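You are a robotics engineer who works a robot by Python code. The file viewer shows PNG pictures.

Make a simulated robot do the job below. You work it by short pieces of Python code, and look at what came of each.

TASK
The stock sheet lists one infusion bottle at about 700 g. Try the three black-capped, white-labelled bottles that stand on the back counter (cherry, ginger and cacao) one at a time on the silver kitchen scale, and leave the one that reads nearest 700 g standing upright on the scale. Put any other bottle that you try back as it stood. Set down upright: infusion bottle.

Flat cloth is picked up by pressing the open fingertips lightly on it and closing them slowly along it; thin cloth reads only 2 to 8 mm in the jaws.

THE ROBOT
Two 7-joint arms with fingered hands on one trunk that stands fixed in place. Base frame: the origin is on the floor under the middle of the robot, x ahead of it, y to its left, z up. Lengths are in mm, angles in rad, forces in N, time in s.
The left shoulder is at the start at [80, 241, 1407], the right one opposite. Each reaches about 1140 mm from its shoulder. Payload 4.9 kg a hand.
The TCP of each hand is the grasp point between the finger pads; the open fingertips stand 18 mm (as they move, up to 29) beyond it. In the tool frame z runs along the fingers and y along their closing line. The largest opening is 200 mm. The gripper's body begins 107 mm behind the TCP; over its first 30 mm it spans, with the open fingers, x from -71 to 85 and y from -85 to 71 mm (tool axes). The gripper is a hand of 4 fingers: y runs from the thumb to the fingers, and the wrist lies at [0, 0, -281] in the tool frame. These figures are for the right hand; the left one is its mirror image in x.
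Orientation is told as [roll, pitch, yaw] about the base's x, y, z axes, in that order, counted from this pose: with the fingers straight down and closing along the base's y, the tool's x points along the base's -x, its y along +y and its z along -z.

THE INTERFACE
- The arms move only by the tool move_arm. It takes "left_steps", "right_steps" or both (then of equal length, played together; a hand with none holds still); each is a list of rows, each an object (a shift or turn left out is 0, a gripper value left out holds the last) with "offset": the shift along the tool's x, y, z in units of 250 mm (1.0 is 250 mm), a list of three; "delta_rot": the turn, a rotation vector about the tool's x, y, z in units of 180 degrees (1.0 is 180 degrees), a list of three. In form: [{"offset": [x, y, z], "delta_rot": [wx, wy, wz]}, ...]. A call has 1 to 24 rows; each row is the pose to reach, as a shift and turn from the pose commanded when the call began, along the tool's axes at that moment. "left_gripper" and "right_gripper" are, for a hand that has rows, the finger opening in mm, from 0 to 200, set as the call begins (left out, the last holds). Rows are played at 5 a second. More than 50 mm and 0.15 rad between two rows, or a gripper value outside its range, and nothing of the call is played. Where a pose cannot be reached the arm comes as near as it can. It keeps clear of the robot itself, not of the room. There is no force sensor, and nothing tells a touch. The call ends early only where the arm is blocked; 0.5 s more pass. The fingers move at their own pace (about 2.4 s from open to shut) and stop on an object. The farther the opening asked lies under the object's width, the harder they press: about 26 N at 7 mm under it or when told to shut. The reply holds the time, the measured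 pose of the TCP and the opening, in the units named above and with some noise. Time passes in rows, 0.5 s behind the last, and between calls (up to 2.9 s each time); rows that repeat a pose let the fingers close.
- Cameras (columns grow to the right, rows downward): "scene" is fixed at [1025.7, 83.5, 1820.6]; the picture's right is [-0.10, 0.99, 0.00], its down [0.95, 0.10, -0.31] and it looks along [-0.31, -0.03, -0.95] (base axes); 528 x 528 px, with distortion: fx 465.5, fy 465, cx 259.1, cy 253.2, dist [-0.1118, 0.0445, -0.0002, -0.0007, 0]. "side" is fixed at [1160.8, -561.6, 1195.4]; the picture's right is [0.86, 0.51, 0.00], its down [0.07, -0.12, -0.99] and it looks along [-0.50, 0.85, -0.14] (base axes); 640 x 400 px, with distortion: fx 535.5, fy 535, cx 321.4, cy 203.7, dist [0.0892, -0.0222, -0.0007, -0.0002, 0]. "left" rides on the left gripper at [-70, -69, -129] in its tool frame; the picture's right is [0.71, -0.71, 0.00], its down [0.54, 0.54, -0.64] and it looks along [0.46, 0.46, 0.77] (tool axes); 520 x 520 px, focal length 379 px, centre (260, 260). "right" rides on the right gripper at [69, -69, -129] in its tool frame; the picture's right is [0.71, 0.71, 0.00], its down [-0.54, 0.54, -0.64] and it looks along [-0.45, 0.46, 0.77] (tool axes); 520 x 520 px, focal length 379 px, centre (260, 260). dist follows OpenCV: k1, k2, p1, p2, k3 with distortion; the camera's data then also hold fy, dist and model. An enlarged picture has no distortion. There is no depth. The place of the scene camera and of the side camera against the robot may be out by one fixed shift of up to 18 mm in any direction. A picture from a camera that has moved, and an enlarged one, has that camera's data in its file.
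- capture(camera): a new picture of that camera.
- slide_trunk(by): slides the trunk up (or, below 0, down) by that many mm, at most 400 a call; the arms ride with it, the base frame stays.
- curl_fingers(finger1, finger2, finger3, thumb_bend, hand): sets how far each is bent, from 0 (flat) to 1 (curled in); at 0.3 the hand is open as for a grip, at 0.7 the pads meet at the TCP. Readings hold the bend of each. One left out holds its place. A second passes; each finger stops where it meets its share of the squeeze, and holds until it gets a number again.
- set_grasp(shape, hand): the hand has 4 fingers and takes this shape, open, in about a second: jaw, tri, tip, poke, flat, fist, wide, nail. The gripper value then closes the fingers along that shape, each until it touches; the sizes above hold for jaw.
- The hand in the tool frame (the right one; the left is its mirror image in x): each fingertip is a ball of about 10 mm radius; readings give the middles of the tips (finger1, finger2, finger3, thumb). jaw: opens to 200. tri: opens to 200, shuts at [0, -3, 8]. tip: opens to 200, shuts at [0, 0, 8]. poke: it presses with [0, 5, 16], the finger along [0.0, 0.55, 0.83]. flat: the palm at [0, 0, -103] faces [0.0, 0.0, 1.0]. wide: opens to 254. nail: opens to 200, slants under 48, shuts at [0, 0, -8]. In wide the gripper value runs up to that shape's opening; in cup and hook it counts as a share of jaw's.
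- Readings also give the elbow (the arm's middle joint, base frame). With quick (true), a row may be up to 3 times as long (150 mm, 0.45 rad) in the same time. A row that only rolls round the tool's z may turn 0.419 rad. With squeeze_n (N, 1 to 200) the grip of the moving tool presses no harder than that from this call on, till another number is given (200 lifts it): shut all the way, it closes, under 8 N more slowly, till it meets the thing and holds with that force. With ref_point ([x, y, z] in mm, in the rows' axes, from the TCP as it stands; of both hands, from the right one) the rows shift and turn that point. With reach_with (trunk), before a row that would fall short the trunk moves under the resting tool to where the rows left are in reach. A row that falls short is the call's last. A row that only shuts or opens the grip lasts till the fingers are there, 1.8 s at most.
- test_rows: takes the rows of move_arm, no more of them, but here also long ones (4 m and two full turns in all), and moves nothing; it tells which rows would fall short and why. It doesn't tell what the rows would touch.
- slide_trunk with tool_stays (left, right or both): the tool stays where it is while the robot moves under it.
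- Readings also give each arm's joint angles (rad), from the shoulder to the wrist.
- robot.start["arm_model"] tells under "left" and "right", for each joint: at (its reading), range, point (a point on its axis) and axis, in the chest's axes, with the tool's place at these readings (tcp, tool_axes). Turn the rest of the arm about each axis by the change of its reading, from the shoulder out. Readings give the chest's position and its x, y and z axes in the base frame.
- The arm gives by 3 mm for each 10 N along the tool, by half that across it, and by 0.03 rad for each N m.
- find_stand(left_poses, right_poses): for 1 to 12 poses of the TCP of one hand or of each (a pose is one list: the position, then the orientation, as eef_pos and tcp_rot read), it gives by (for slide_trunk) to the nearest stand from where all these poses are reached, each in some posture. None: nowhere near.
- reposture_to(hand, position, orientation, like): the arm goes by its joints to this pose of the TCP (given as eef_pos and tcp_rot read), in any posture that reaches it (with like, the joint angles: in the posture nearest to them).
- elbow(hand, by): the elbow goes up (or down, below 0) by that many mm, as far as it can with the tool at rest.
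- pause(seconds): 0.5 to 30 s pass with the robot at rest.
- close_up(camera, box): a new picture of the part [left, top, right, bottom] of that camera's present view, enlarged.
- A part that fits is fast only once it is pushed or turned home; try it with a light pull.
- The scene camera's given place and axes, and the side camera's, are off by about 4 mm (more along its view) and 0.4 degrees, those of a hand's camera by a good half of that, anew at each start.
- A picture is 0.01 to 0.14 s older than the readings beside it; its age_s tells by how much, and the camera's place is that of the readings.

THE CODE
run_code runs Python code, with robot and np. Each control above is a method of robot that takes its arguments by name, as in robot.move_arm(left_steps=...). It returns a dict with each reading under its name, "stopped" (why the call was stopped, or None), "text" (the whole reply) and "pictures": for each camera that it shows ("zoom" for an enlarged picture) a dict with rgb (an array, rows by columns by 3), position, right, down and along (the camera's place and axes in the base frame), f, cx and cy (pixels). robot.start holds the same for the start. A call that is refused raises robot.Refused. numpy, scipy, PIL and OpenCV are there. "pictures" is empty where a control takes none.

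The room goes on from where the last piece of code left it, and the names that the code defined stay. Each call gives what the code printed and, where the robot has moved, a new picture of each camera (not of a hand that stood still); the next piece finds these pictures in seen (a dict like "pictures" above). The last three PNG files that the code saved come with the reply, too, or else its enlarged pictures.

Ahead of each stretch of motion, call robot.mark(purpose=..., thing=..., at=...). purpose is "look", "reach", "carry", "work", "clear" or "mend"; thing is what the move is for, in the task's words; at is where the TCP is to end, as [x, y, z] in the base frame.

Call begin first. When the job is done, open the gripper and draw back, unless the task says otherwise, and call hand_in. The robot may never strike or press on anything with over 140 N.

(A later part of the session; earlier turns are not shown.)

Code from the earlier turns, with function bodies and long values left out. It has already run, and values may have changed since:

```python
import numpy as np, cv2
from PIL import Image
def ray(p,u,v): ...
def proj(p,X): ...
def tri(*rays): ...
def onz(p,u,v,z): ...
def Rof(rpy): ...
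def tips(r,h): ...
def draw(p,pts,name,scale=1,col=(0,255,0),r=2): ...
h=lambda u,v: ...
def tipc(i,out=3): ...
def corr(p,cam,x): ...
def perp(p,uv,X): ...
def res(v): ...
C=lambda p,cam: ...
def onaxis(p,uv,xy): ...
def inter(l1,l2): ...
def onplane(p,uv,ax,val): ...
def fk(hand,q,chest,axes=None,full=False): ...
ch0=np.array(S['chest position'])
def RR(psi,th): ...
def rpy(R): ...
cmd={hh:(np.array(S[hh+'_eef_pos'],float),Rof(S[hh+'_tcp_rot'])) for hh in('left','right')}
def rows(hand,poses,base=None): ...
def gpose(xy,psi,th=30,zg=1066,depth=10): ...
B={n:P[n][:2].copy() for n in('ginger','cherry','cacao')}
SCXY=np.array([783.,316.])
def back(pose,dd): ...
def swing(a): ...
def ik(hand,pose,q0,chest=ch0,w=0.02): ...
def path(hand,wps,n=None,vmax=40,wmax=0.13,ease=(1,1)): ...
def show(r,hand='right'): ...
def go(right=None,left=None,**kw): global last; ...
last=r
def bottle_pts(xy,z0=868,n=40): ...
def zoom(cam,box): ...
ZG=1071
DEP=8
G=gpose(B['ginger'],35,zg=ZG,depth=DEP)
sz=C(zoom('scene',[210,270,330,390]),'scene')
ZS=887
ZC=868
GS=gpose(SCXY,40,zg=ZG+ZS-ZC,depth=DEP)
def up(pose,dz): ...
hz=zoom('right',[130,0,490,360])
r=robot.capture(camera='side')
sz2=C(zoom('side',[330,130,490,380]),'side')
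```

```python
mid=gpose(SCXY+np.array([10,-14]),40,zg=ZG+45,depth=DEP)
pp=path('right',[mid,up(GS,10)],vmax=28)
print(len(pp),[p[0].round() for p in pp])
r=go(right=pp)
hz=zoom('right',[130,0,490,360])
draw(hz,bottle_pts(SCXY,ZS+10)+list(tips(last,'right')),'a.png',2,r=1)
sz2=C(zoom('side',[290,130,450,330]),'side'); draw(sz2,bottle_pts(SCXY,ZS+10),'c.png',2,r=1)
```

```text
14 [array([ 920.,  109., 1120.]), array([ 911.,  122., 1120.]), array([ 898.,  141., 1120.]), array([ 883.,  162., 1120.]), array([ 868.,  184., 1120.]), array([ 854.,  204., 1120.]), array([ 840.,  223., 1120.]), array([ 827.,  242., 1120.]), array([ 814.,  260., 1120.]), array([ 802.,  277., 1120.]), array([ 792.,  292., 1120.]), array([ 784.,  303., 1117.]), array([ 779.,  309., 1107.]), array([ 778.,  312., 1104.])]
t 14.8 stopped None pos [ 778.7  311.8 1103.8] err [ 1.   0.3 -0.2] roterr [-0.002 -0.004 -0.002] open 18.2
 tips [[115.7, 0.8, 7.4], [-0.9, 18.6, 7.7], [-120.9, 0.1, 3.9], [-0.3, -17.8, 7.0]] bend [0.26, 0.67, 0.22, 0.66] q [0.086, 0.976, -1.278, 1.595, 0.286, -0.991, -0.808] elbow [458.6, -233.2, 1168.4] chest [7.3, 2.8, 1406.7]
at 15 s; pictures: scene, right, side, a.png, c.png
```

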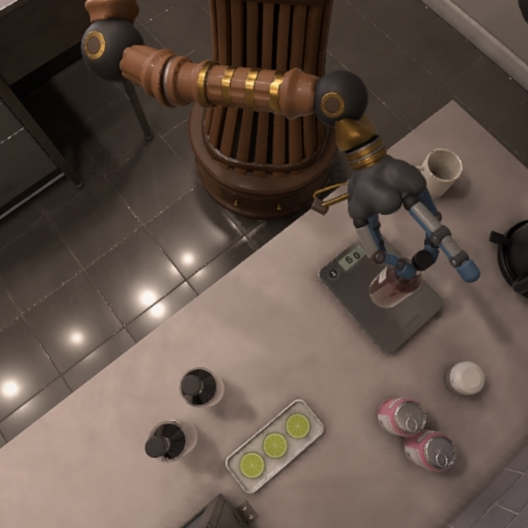

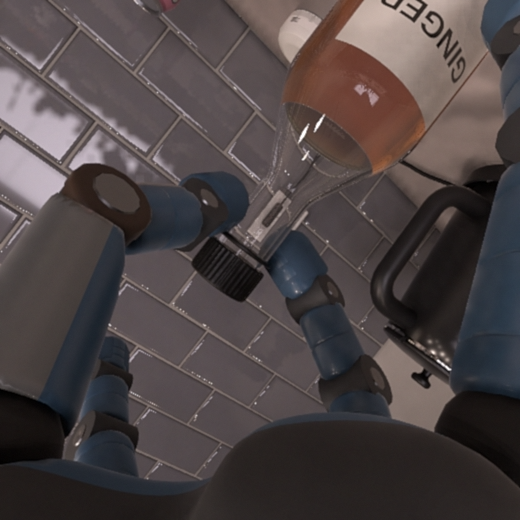

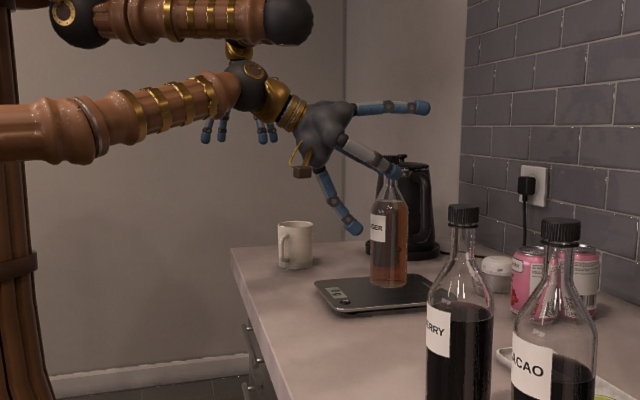

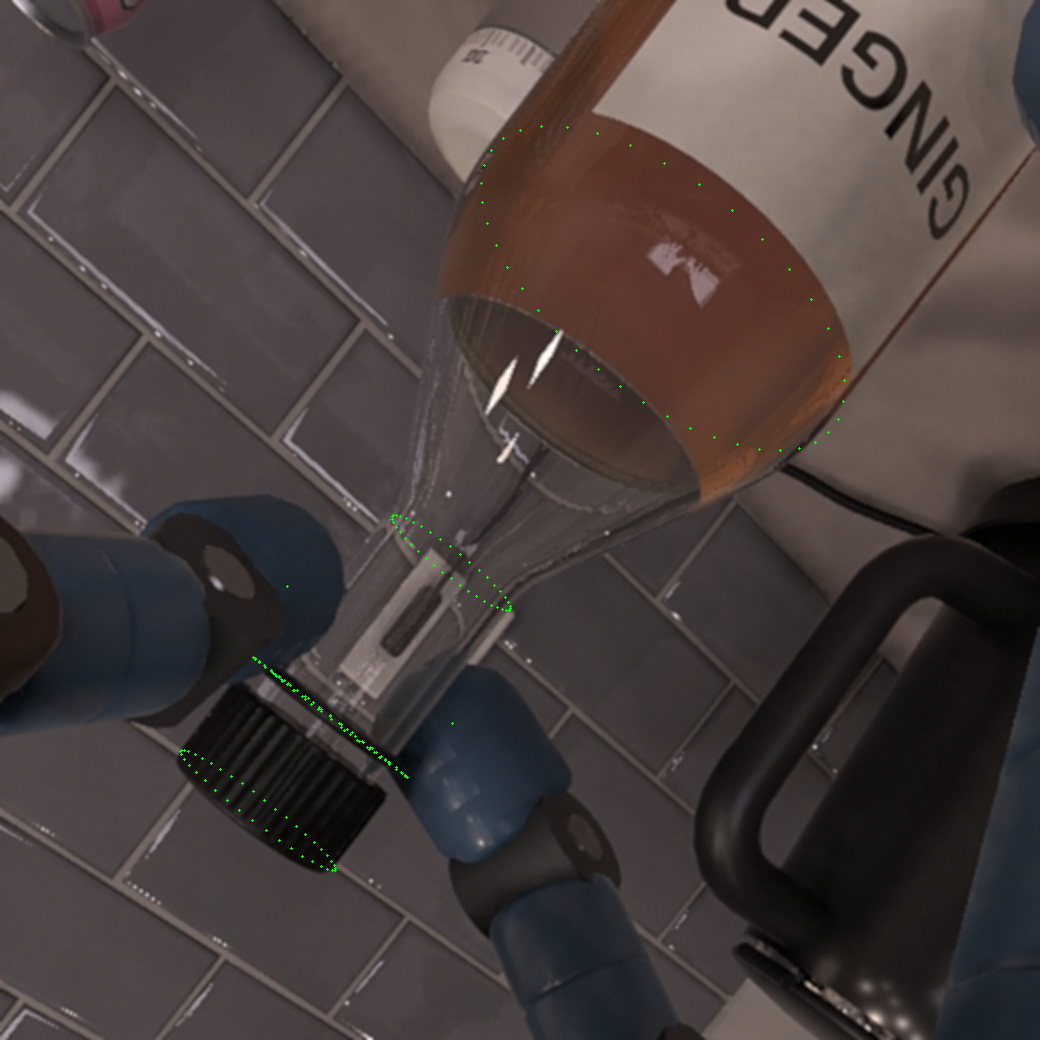

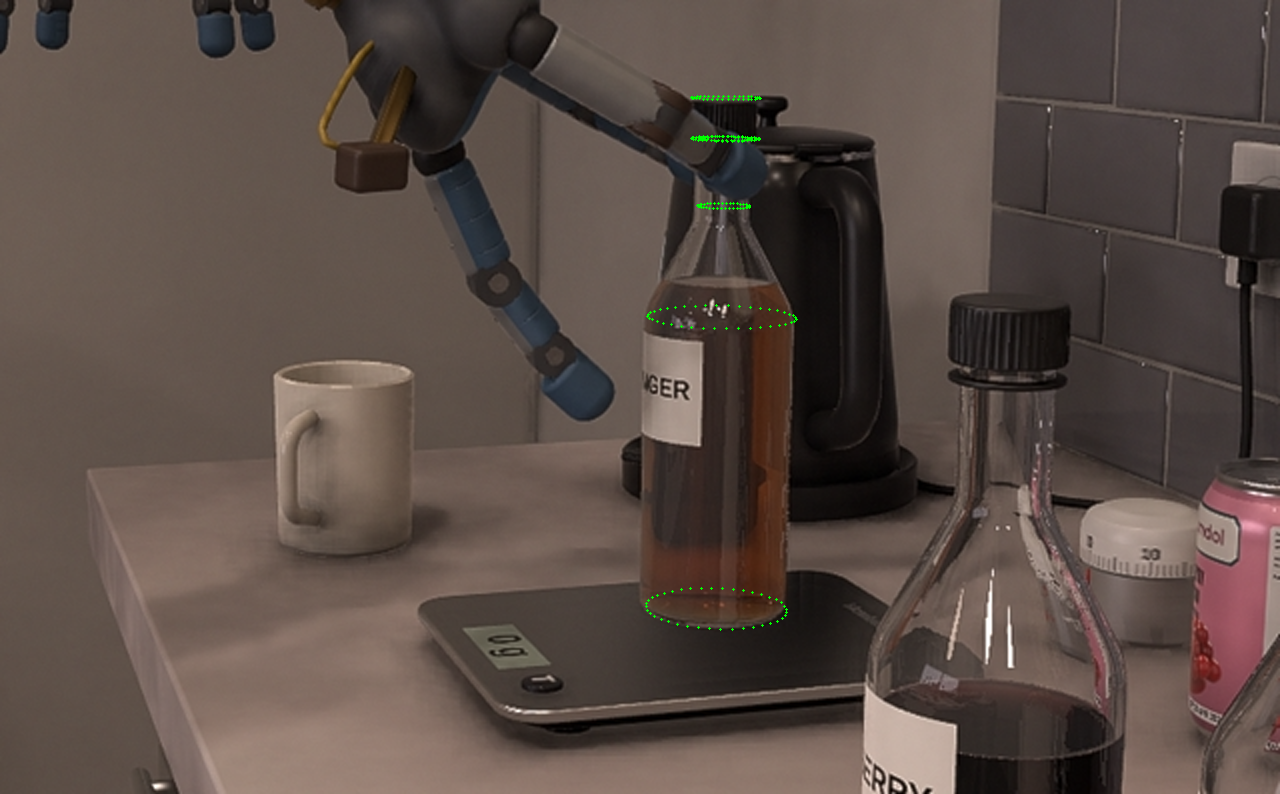

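```python
def disp(name='d.png'):
    a_=zoom('scene',[328,232,380,284]); b_=zoom('side',[312,278,364,311])
    A=cv2.warpAffine(np.ascontiguousarray(a_['rgb']),cv2.getRotationMatrix2D((264,264),142,1),(528,528))
    Bm=cv2.resize(np.ascontiguousarray(b_['rgb']),(800,528))
    Image.fromarray(np.hstack([A,Bm])).save(name)
r=go(right=path('right',[up(GS,-1)],n=4))
disp()
```

```text
t 15.9 stopped None pos [ 778.1  309.7 1093.9] err [ 0.4 -1.8  0.9] roterr [-0.001 -0.003 -0.   ] open 18.3
 tips [[115.7, 0.8, 7.4], [-0.9, 18.6, 7.7], [-120.9, 0.1, 3.9], [-0.3, -17.8, 7.0]] bend [0.26, 0.67, 0.22, 0.66] q [0.089, 0.96, -1.283, 1.588, 0.272, -0.977, -0.808] elbow [455.6, -232.0, 1160.9] chest [7.1, 2.9, 1406.8]
at 16 s; pictures: scene, right, side, d.png
```

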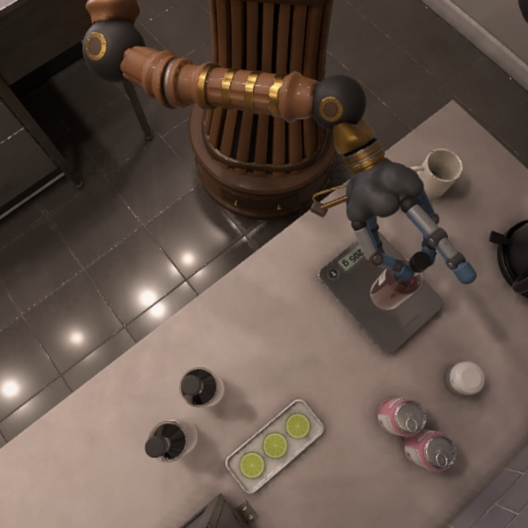

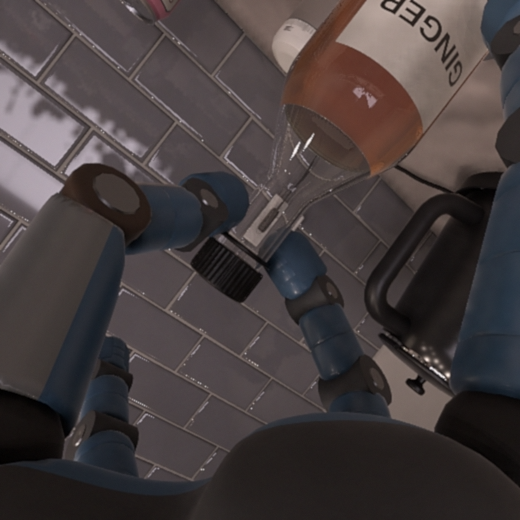

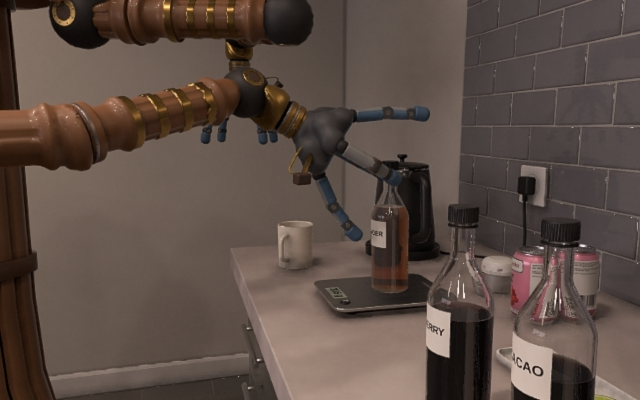

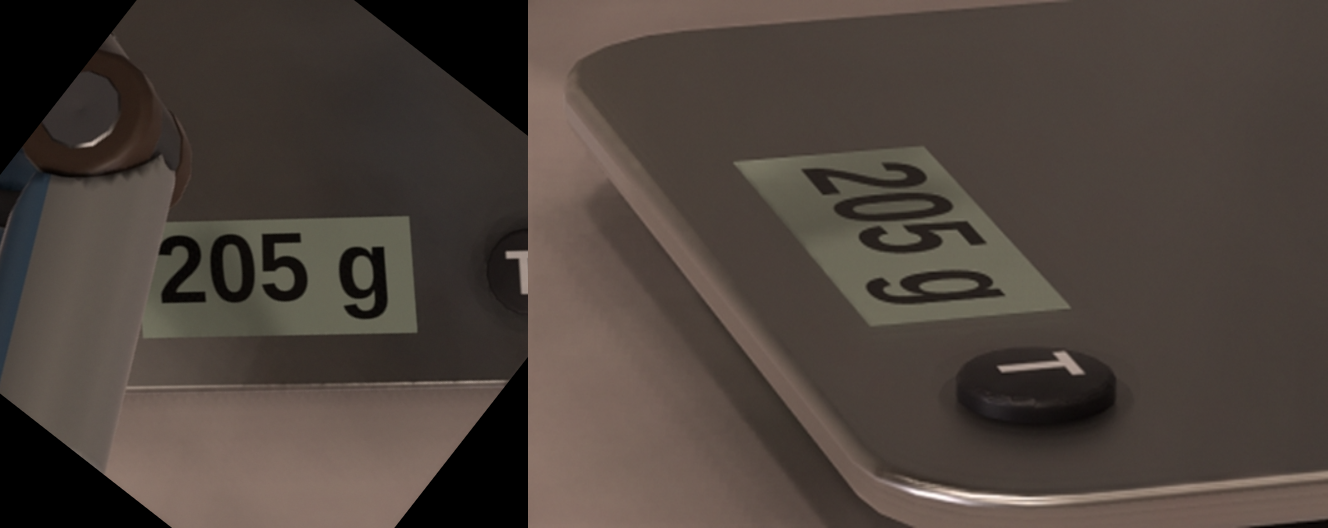

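```python
robot.mark(purpose='clear',thing='ginger bottle',at=list(map(float,up(GS,-2.5)[0])))
r=go(right=[up(GS,-2.5)]*3,right_gripper=54)
disp()
hz=zoom('right',[130,0,490,360])
draw(hz,bottle_pts(SCXY,ZS)+list(tips(last,'right')),'a.png',2,r=1)
```

```text
t 17.0 stopped None pos [ 777.7  311.6 1090.6] err [ 0.   0.1 -0.9] roterr [-0.001 -0.003 -0.   ] open 46.0
 tips [[129.2, -0.3, -0.5], [-0.6, 31.1, 7.0], [-131.0, -0.2, -2.4], [-0.1, -32.2, 8.1]] bend [0.17, 0.62, 0.15, 0.61] q [0.087, 0.958, -1.285, 1.583, 0.269, -0.97, -0.808] elbow [453.4, -232.9, 1159.0] chest [6.4, 3.1, 1406.5]
at 17 s; pictures: scene, right, side, d.png, a.png
```

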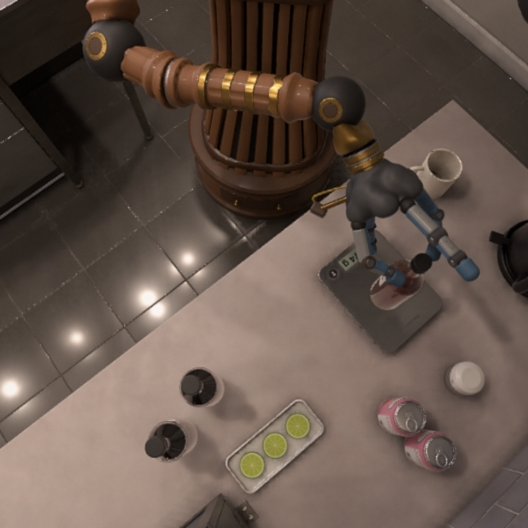

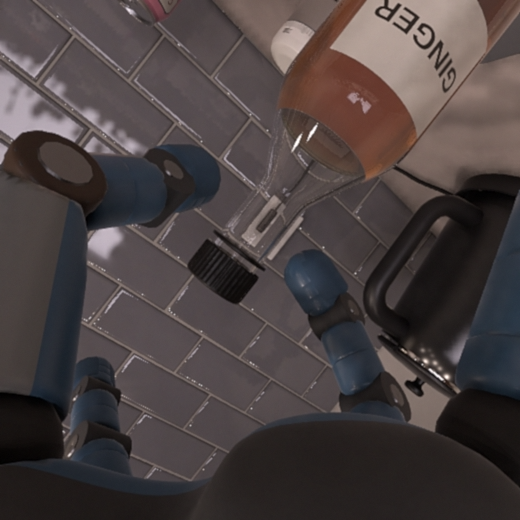

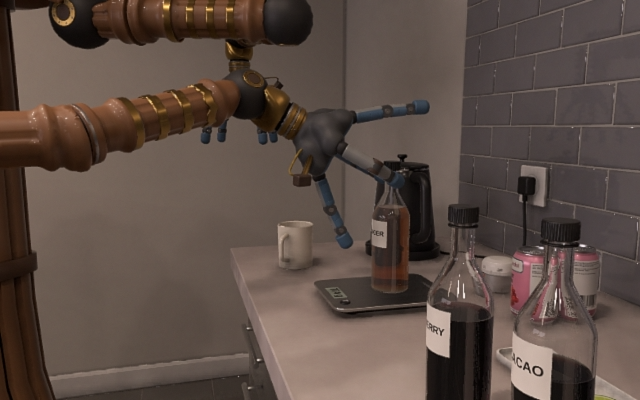

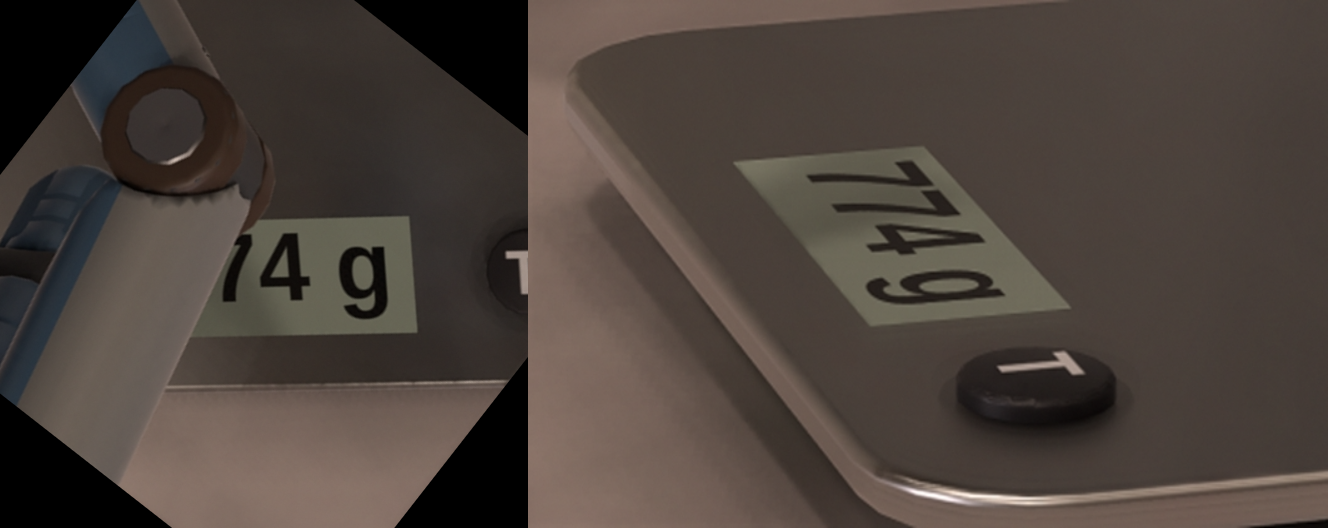

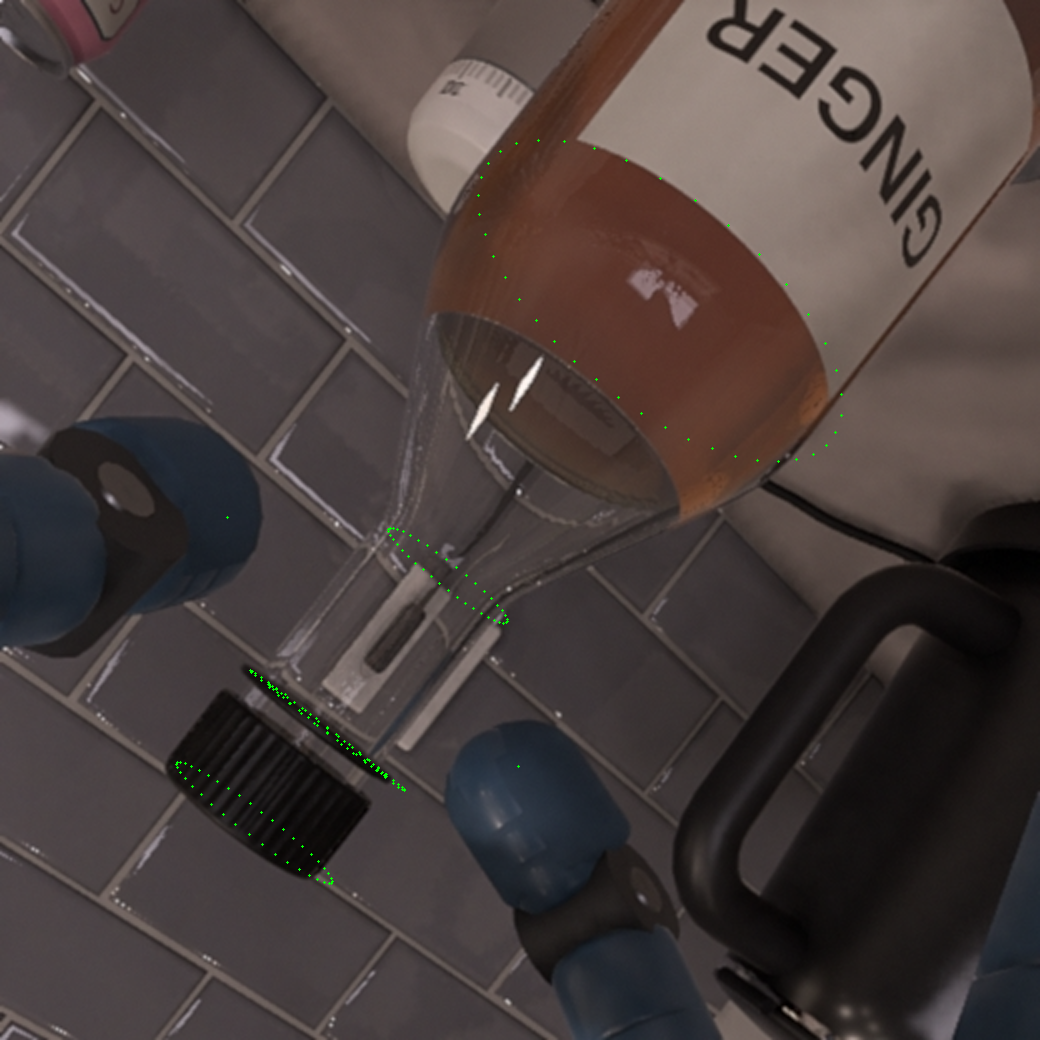

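```python
robot.mark(purpose='look',thing='kitchen scale',at=list(map(float,cmd['right'][0])))
r=robot.pause(seconds=1.0); last=r; show(r); disp()
```

```text
t 18.1 stopped None pos [ 777.7  311.7 1090.7] err [ 0.   0.2 -0.8] roterr [-0.001 -0.003 -0.   ] open 53.6
 tips [[145.7, 1.0, -13.0], [0.1, 37.7, 8.0], [-140.1, -0.1, -7.8], [0.2, -36.3, 7.8]] bend [0.0, 0.59, 0.0, 0.59] q [0.087, 0.958, -1.285, 1.583, 0.269, -0.97, -0.808] elbow [453.4, -232.9, 1159.0] chest [6.4, 3.1, 1406.5]
at 18 s; pictures: scene, side, d.png
```

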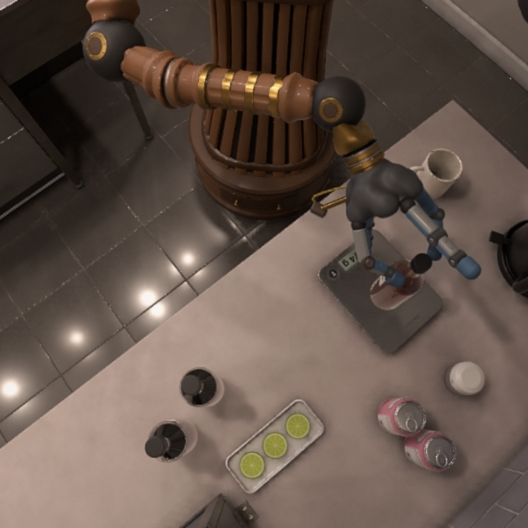

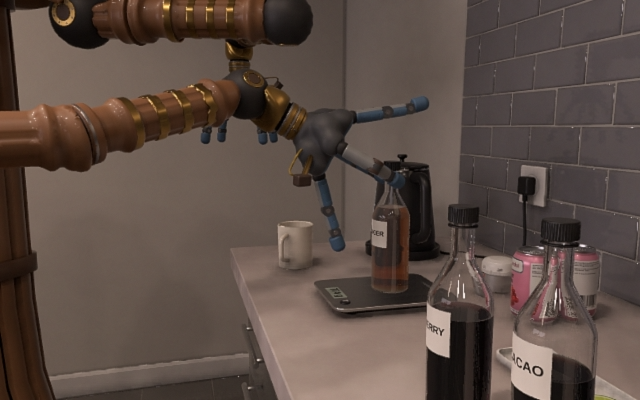

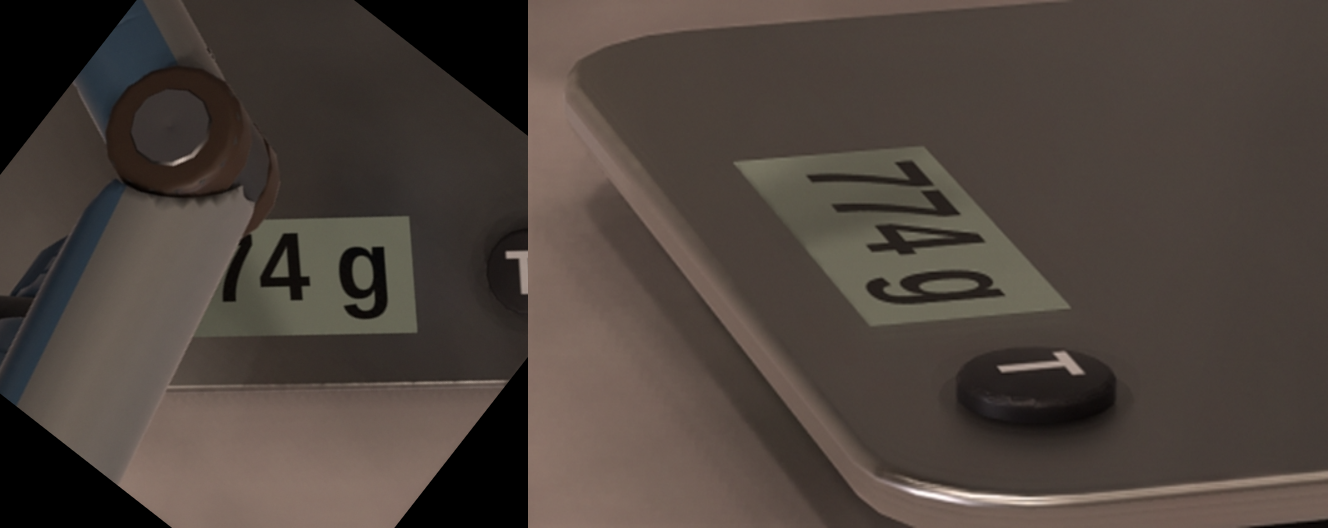

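```python
W={'ginger':774}
def chain(hand,segs):
    "join several eased stretches into one list of poses"
    keep=cmd[hand]; out=[]
    for wps,kw in segs:
        p=path(hand,wps,**kw); out+=p; cmd[hand]=p[-1]
    cmd[hand]=keep; return out
def carry(wps,vmax=30,slow=8):
    "through the waypoints; the last few mm straight down and slowly"
    end=wps[-1]
    p=path('right',wps[:-1]+[up(end,slow*0.5)],vmax=vmax)
    return p+[up(end,slow*0.2),end]
robot.mark(purpose='reach',thing='ginger bottle',at=list(map(float,GS[0])))
r=go(right=[up(GS,-0.5)]*4,right_gripper=0)
if 15<r['right_opening']<23:
    robot.mark(purpose='carry',thing='ginger bottle',at=list(map(float,G[0])))
    pp=carry([up(GS,16),gpose(SCXY+np.array([14,-20]),39.5,zg=ZG+45,depth=DEP),gpose(B['ginger']+np.array([-14,20]),35.5,zg=ZG+40,depth=DEP),up(G,22),up(G,-2.5)])
    print(len(pp),[p[0].round() for p in pp])
    r=go(right=pp)
    hz=zoom('right',[130,0,490,360])
    draw(hz,bottle_pts(B['ginger'])+list(tips(last,'right')),'a.png',2,r=1)
    sz2=C(zoom('side',[330,150,490,380]),'side'); draw(sz2,bottle_pts(B['ginger']),'c.png',2,r=1)
```

```text
t 19.4 stopped None pos [ 777.2  310.5 1093.3] err [-0.5 -1.  -0.2] roterr [-0.001 -0.003 -0.   ] open 17.8
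 tips [[145.7, 1.0, -13.0], [-0.6, 20.9, 8.7], [-140.1, -0.1, -7.8], [0.4, -20.2, 9.0]] bend [0.0, 0.65, 0.0, 0.66] q [0.087, 0.96, -1.283, 1.587, 0.271, -0.976, -0.808] elbow [457.9, -235.9, 1160.0] chest [6.4, 3.1, 1406.5]
16 [array([ 778.,  312., 1100.]), array([ 778.,  311., 1112.]), array([ 791.,  292., 1120.]), array([ 806.,  271., 1120.]), array([ 823.,  247., 1120.]), array([ 839.,  224., 1119.]), array([ 856.,  200., 1119.]), array([ 873.,  177., 1118.]), array([ 889.,  154., 1117.]), array([ 903.,  133., 1116.]), array([ 917.,  113., 1110.]), array([ 923.,  105., 1094.]), array([ 923.,  105., 1082.]), array([ 923.,  105., 1076.]), array([ 923.,  105., 1074.]), array([ 923.,  105., 1072.])]
t 23.1 stopped None pos [ 922.7  103.6 1076.3] err [-0.5 -0.9  3.8] roterr [-0.004 -0.006 -0.002] open 20.0
 tips [[114.9, 0.0, 6.7], [-0.3, 17.4, 7.4], [-123.8, -0.1, 4.0], [0.4, -17.9, 7.6]] bend [0.26, 0.67, 0.19, 0.66] q [0.391, 1.0, -1.302, 1.466, 0.536, -0.757, -1.086] elbow [449.2, -351.0, 1171.6] chest [5.6, 1.3, 1406.9]
at 23 s; pictures: scene, right, side, a.png, c.png
```

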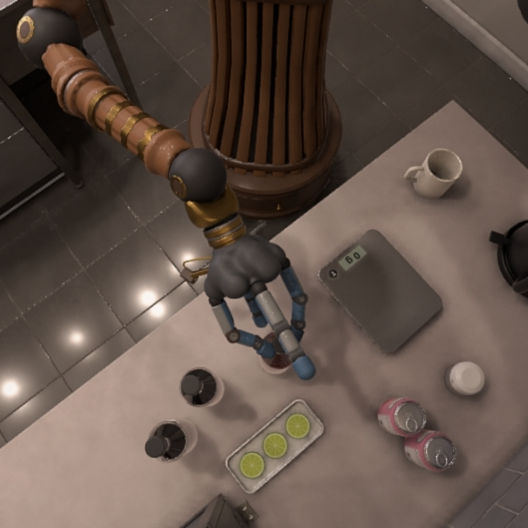

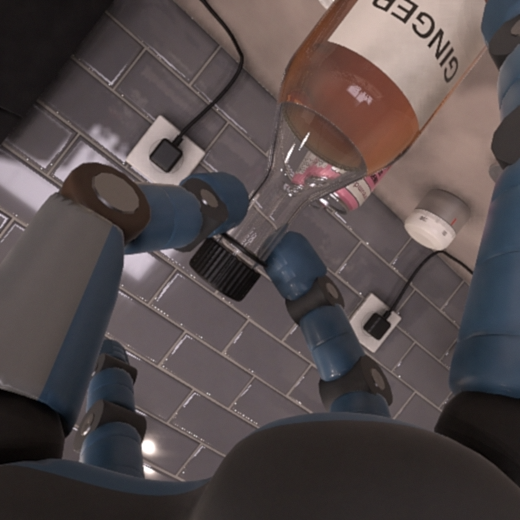

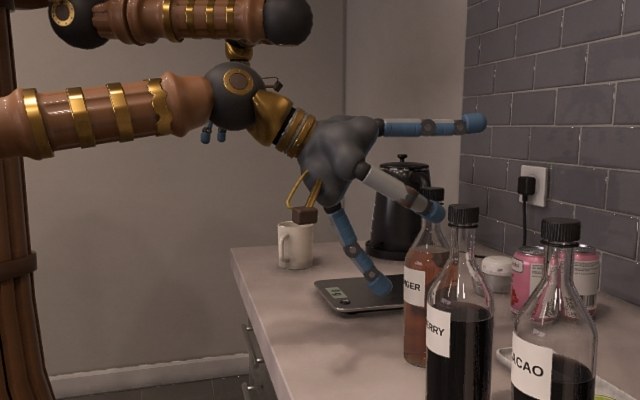

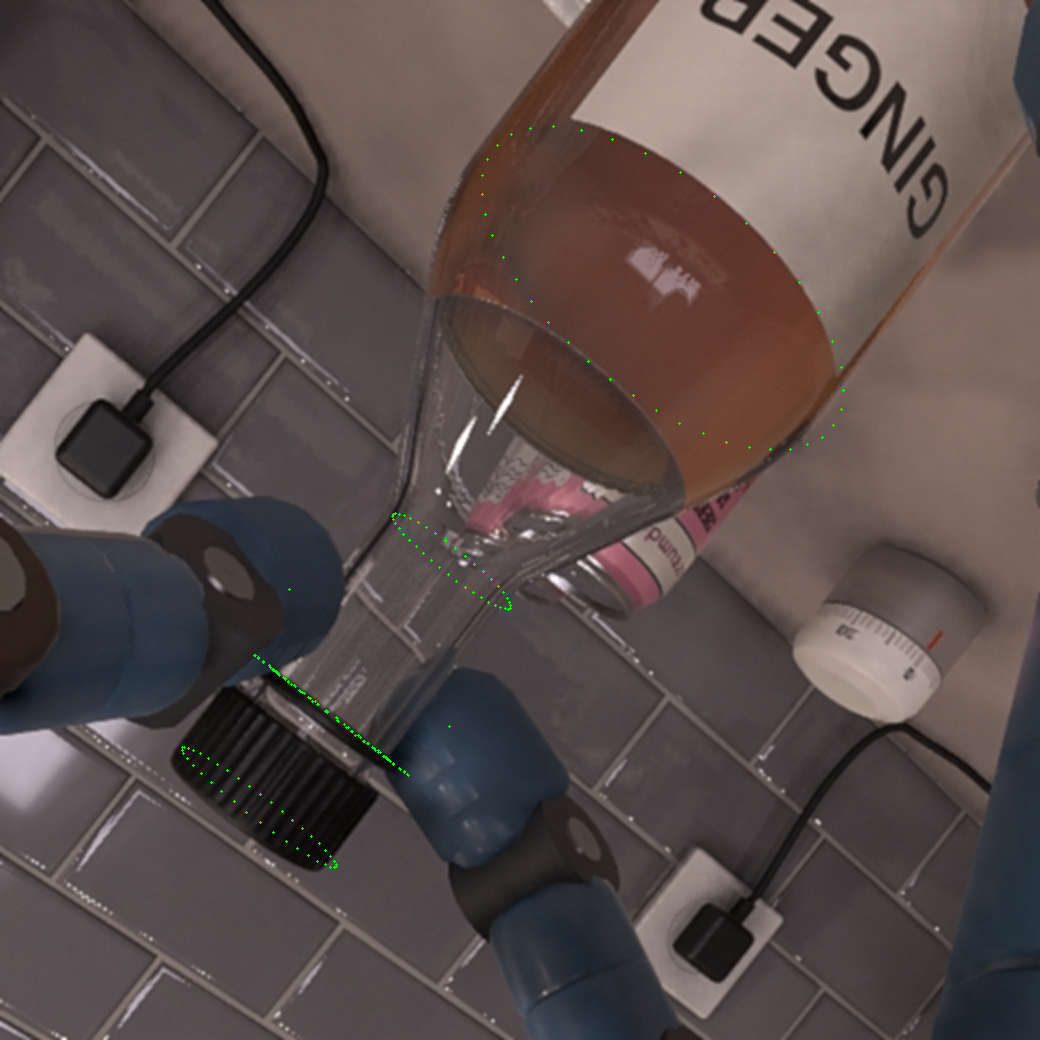

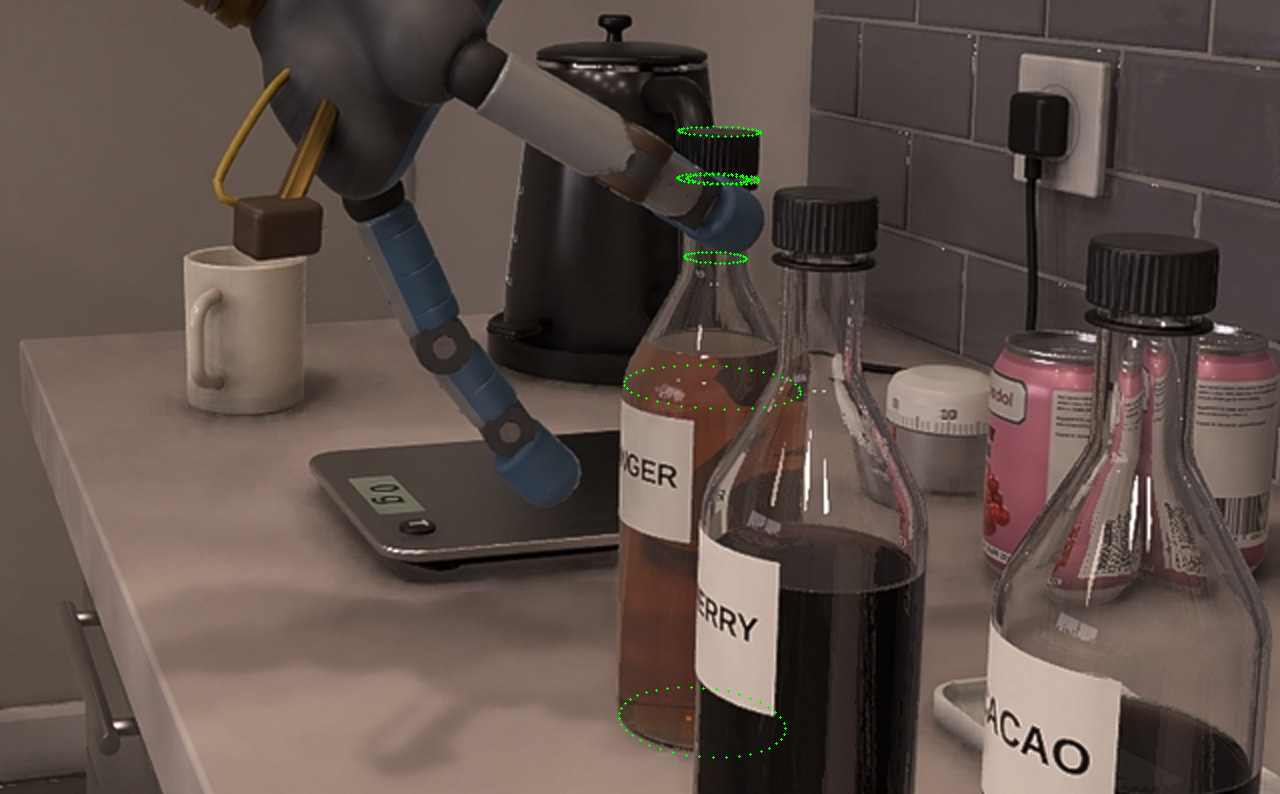

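```python
def finger_chain(op):
    rt=op/2+10
    rm=np.interp(rt,[17.4,43,110],[58,76.5,95]); zm=-107+np.sqrt(62**2-(rm-58)**2)
    rd=np.interp(rt,[17.4,43,110],[37,61,108]); zd=np.interp(rt,[17.4,43,110],[-9,-9.5,-18])
    return np.array([[58,-107],[rm,zm],[rd,zd],[rt+3,6]])
def hand_spheres(op,spare=(116,7)):
    out=[]
    ch=finger_chain(op)
    for sg in(1,-1):
        for i in range(3):
            for t in np.linspace(0,1,8):
                r_,z_=ch[i]*(1-t)+ch[i+1]*t
                for dx in(-3,3): out.append([dx,sg*r_,z_,11.5 if i<2 else 12])
        for sp in (spare,(146,-12)):
            for t in np.linspace(0,1,14):
                r_,z_=np.array([58,-107])*(1-t)+np.array(sp)*t
                out.append([sg*(r_+6*np.sin(np.pi*t)),0,z_,14])
    for v in([50,0],[-50,0],[0,50],[0,-50],[0,0]): out.append([v[0],v[1],-132,30])
    out.append([69,-69,-135,22]); out.append([0,0,-190,45])
    return np.array(out)
PP=np.array([[0,0],[33,0],[33,135],[11.5,185],[11.5,215],[15,215],[15,233],[0,233]],float)
def dist_bottle(pts,xy,z0=868):
    q=np.c_[np.linalg.norm(pts[:,:2]-xy,axis=1),pts[:,2]-z0]; best=np.full(len(q),1e9)
    for i in range(len(PP)-1):
        a_,b_=PP[i],PP[i+1]; t=np.clip((q-a_)@(b_-a_)/((b_-a_)@(b_-a_)),0,1)
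        best=np.minimum(best,np.linalg.norm(q-a_-t[:,None]*(b_-a_),axis=1))
    inside=(q[:,1]>0)&(q[:,1]<233)&(q[:,0]<np.interp(q[:,1],[0,135,185,214.9,215,233],[33,33,11.5,11.5,15,15]))
    return np.where(inside,-best,best)
def clear(pose,op,xy,z0=868):
    H=hand_spheres(op); pts=pose[0]+H[:,:3]@pose[1].T
    return (dist_bottle(pts,xy,z0)-H[:,3]).min()
qq=np.array(last['right_joint angles'])
for q4 in(0.04,0.15,0.3,0.45,0.6,0.8):
    qq[3]=q4; F=fk('right',qq,ch0,full=True)[2]; print(q4,np.linalg.norm(F[5]-F[1]).round(1),end='; ')
print()
for th in(20,25,30,35,40,45,50,55):
    s_=''
    for psi in(15,20,25,30,35,40,45,50,55):
        g_=gpose(B['cacao'],psi,th,ZG,DEP); w=g_[0]-281*g_[1][:,2]
        cl=min(clear(back(g_,d_),44,B['cherry']) for d_ in(0,10,20,40,70))
        s_+=f"{psi}:{cl:4.0f}/{np.linalg.norm(w-[80,-241,1406]):.0f}/{np.linalg.norm((w-[80,-241,1406])[:2]):.0f} "
    print(th,s_)
```

```text
0.04 861.5; 0.15 863.9; 0.3 862.8; 0.45 856.9; 0.6 846.2; 0.8 824.5; 
20 15: -18/800/765 20: -19/804/769 25: -19/811/776 30: -14/820/785 35:  -9/831/797 40:  -4/845/811 45:   1/860/827 50:   8/877/845 55:  14/896/864 
25 15: -13/803/774 20: -15/807/778 25: -15/813/785 30: -14/822/794 35:  -9/833/805 40:  -5/846/818 45:   1/860/834 50:   7/877/851 55:  13/895/869 
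30 15:  -8/809/786 20: -10/812/790 25: -12/818/796 30: -12/826/804 35:  -9/837/815 40:  -5/849/827 45:  -0/863/842 50:   6/879/858 55:  12/896/876 
35 15:  -2/817/799 20:  -5/820/803 25:  -7/826/808 30:  -8/834/816 35:  -7/843/826 40:  -5/855/838 45:  -0/868/852 50:   5/883/867 55:  11/899/883 
40 15:   5/828/815 20:   1/831/818 25:  -2/836/823 30:  -4/843/830 35:  -6/852/839 40:  -4/863/850 45:  -0/876/863 50:   5/889/877 55:  10/904/892 
45 15:  10/842/831 20:   6/844/834 25:   3/849/839 30:  -0/856/846 35:  -2/864/854 40:  -2/874/864 45:   1/885/875 50:   5/897/888 55:  10/911/902 
50 15:  16/857/850 20:  12/860/852 25:   8/864/857 30:   4/870/863 35:   2/877/870 40:   1/886/879 45:   3/896/889 50:   6/907/900 55:  10/920/913 
55 15:  17/875/870 20:  17/878/872 25:  12/881/876 30:   8/886/881 35:   6/893/887 40:   5/900/895 45:   5/909/904 50:   6/919/914 55:  10/930/925
at 23 s; pictures: none, as the robot has not moved
```

```python
for th in(43,45,47,49):
    s_=''
    for psi in(8,10,12,14,16,18,20):
        g_=gpose(B['cacao'],psi,th,1070,DEP); w=g_[0]-281*g_[1][:,2]
        cl=min(clear(back(g_,d_),42,B['cherry']) for d_ in(0,10,20,40,70,100))
        s_+=f"{psi}:{cl:4.0f}/{np.linalg.norm(w-[80,-241,1406]):.0f} "
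    print(th,s_)
GC=gpose(B['cacao'],14,46,1070,DEP)
wps=[back(G,45),(np.array([868,20,1125.]),RR(30,35)),(np.array([905,-85,1160.]),RR(20,43)),(np.array([990,-100,1172.]),RR(15,46)),back(GC,100),back(GC,55)]
pp=path('right',wps,vmax=40)
print(len(pp))
for p in pp: print(p[0].round(),[round(clear(p,44,B[n])) for n in B])
print(robot.test_rows(right_steps=rows('right',pp+[GC,up(GC,45)]))['text'])
q=np.array(last['right_joint angles'])
for p in pp[::3]+[GC]:
    q,err=ik('right',p,q); print(q,round(err,4),fk('right',q,ch0,full=True)[2][3])
```

```text
43 8:   5/835 10:   8/835 12:   9/835 14:   8/836 16:   6/837 18:   5/838 20:   3/839 
45 8:   5/841 10:   8/841 12:  11/841 14:  11/841 16:   9/842 18:   7/843 20:   6/845 
47 8:   5/847 10:   8/847 12:  11/847 14:  13/848 16:  11/848 18:  10/849 20:   8/851 
49 8:   5/854 10:   8/853 12:  11/854 14:  14/854 16:  14/855 18:  12/856 20:  10/857 
16
[ 919.  103. 1076.] [9, 64, 166]
[ 906.   96. 1085.] [11, 73, 174]
[ 891.   82. 1097.] [26, 80, 181]
[ 878.   58. 1110.] [41, 85, 185]
[ 868.   26. 1123.] [63, 90, 189]
[ 871.   -7. 1134.] [85, 92, 183]
[ 880.  -44. 1145.] [112, 99, 177]
[ 894.  -74. 1155.] [136, 105, 163]
[ 912.  -88. 1162.] [144, 95, 154]
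[ 946.  -96. 1168.] [149, 76, 140]
[ 983. -100. 1172.] [156, 63, 112]
[1009.  -90. 1163.] [147, 47, 86]
[1029.  -77. 1145.] [132, 28, 60]
[1044.  -73. 1130.] [127, 19, 41]
[1053.  -71. 1119.] [125, 14, 29]
[1056.  -71. 1115.] [125, 12, 26]
every row is in reach
right fingertips at the last pose, as now bent (base frame): [[1018.0, -80.0, 1037.0], [1094.0, -42.0, 1117.0], [1182.0, -39.0, 1206.0], [1102.0, -77.0, 1117.0]]
[ 0.389  0.999 -1.302  1.458  0.543 -0.754 -1.087] 0.0 [ 449.275 -348.731 1173.342]
[ 0.521  0.991 -1.319  1.674  0.548 -0.907 -1.058] 0.0 [ 429.954 -395.253 1169.769]
[ 0.617  1.075 -1.276  1.742  0.654 -1.146 -1.011] 0.0 [ 429.27  -439.332 1204.158]
[ 0.537  1.191 -1.202  1.513  0.749 -1.209 -1.022] 0.0001 [ 462.012 -423.05  1254.191]
[ 0.345  1.255 -1.174  1.131  0.772 -1.076 -1.088] 0.0001 [ 498.231 -350.499 1282.397]
[ 0.269  1.257 -1.168  0.961  0.79  -0.983 -1.149] 0.0001 [ 505.665 -318.568 1283.56 ]
[ 0.114  1.282 -1.131  0.623  0.863 -0.828 -1.3  ] 0.0002 [ 515.763 -253.104 1295.599]
at 23 s; pictures: scene, side
```

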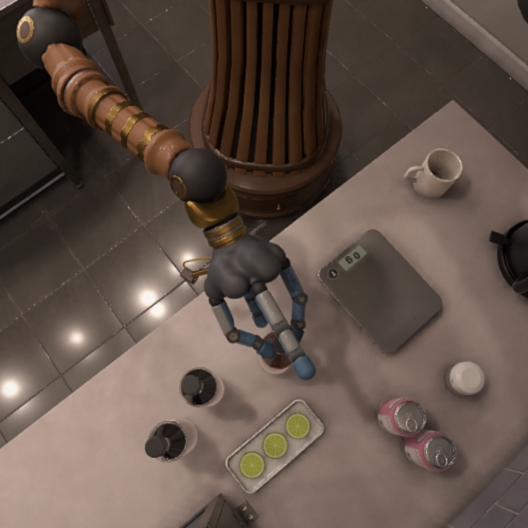

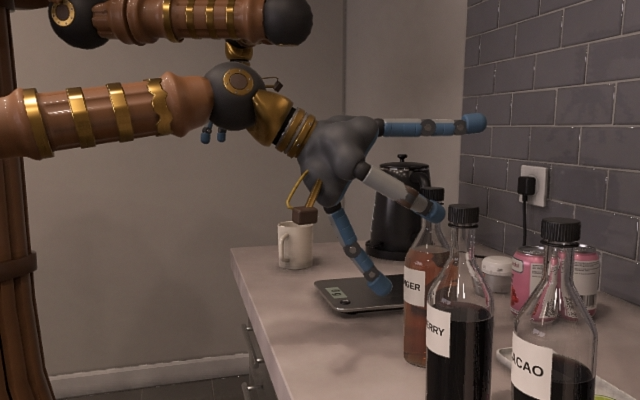

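```python
robot.mark(purpose='clear',thing='ginger bottle',at=list(map(float,back(G,45)[0])))
r=go(right=[cmd['right']],right_gripper=44)
if r['right_opening']>39:
    robot.mark(purpose='reach',thing='cacao bottle',at=list(map(float,GC[0])))
    pp=path('right',wps,vmax=40)
    r=go(right=pp)
    hz=zoom('right',[0,0,520,520])
    draw(hz,bottle_pts(B['cacao'])+bottle_pts(B['cherry'])+list(tips(last,'right')),'a.png',2,r=1)
    sz=C(zoom('scene',[90,310,310,528]),'scene'); draw(sz,bottle_pts(B['ginger']),'b.png',2,r=1)
    sz2=C(zoom('side',[340,60,640,400]),'side'); draw(sz2,bottle_pts(B['cacao']),'c.png',2,r=1)
```

```text
t 24.8 stopped None pos [ 922.7  104.9 1073.4] err [-0.5  0.4  0.9] roterr [-0.003 -0.002  0.   ] open 46.1
 tips [[144.9, 0.5, -12.3], [0.1, 30.9, 8.2], [-143.8, -0.6, -12.2], [0.2, -32.2, 8.4]] bend [0.0, 0.61, 0.0, 0.6] q [0.387, 0.998, -1.3, 1.461, 0.538, -0.754, -1.086] elbow [449.8, -348.4, 1171.9] chest [5.8, 1.5, 1406.8]
t 28.4 stopped None pos [1054.6  -70.2 1116.9] err [-1.9  0.6  1.6] roterr [0.002 0.001 0.001] open 46.1
 tips [[144.9, 0.5, -12.3], [0.1, 30.9, 8.2], [-143.2, 0.0, -11.6], [0.2, -32.2, 8.4]] bend [0.0, 0.61, 0.0, 0.6] q [0.284, 1.246, -1.155, 1.002, 0.773, -1.004, -1.141] elbow [501.5, -326.1, 1283.0] chest [7.7, 1.7, 1408.8]
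at 28 s; pictures: scene, right, side, a.png, b.png, c.png
```

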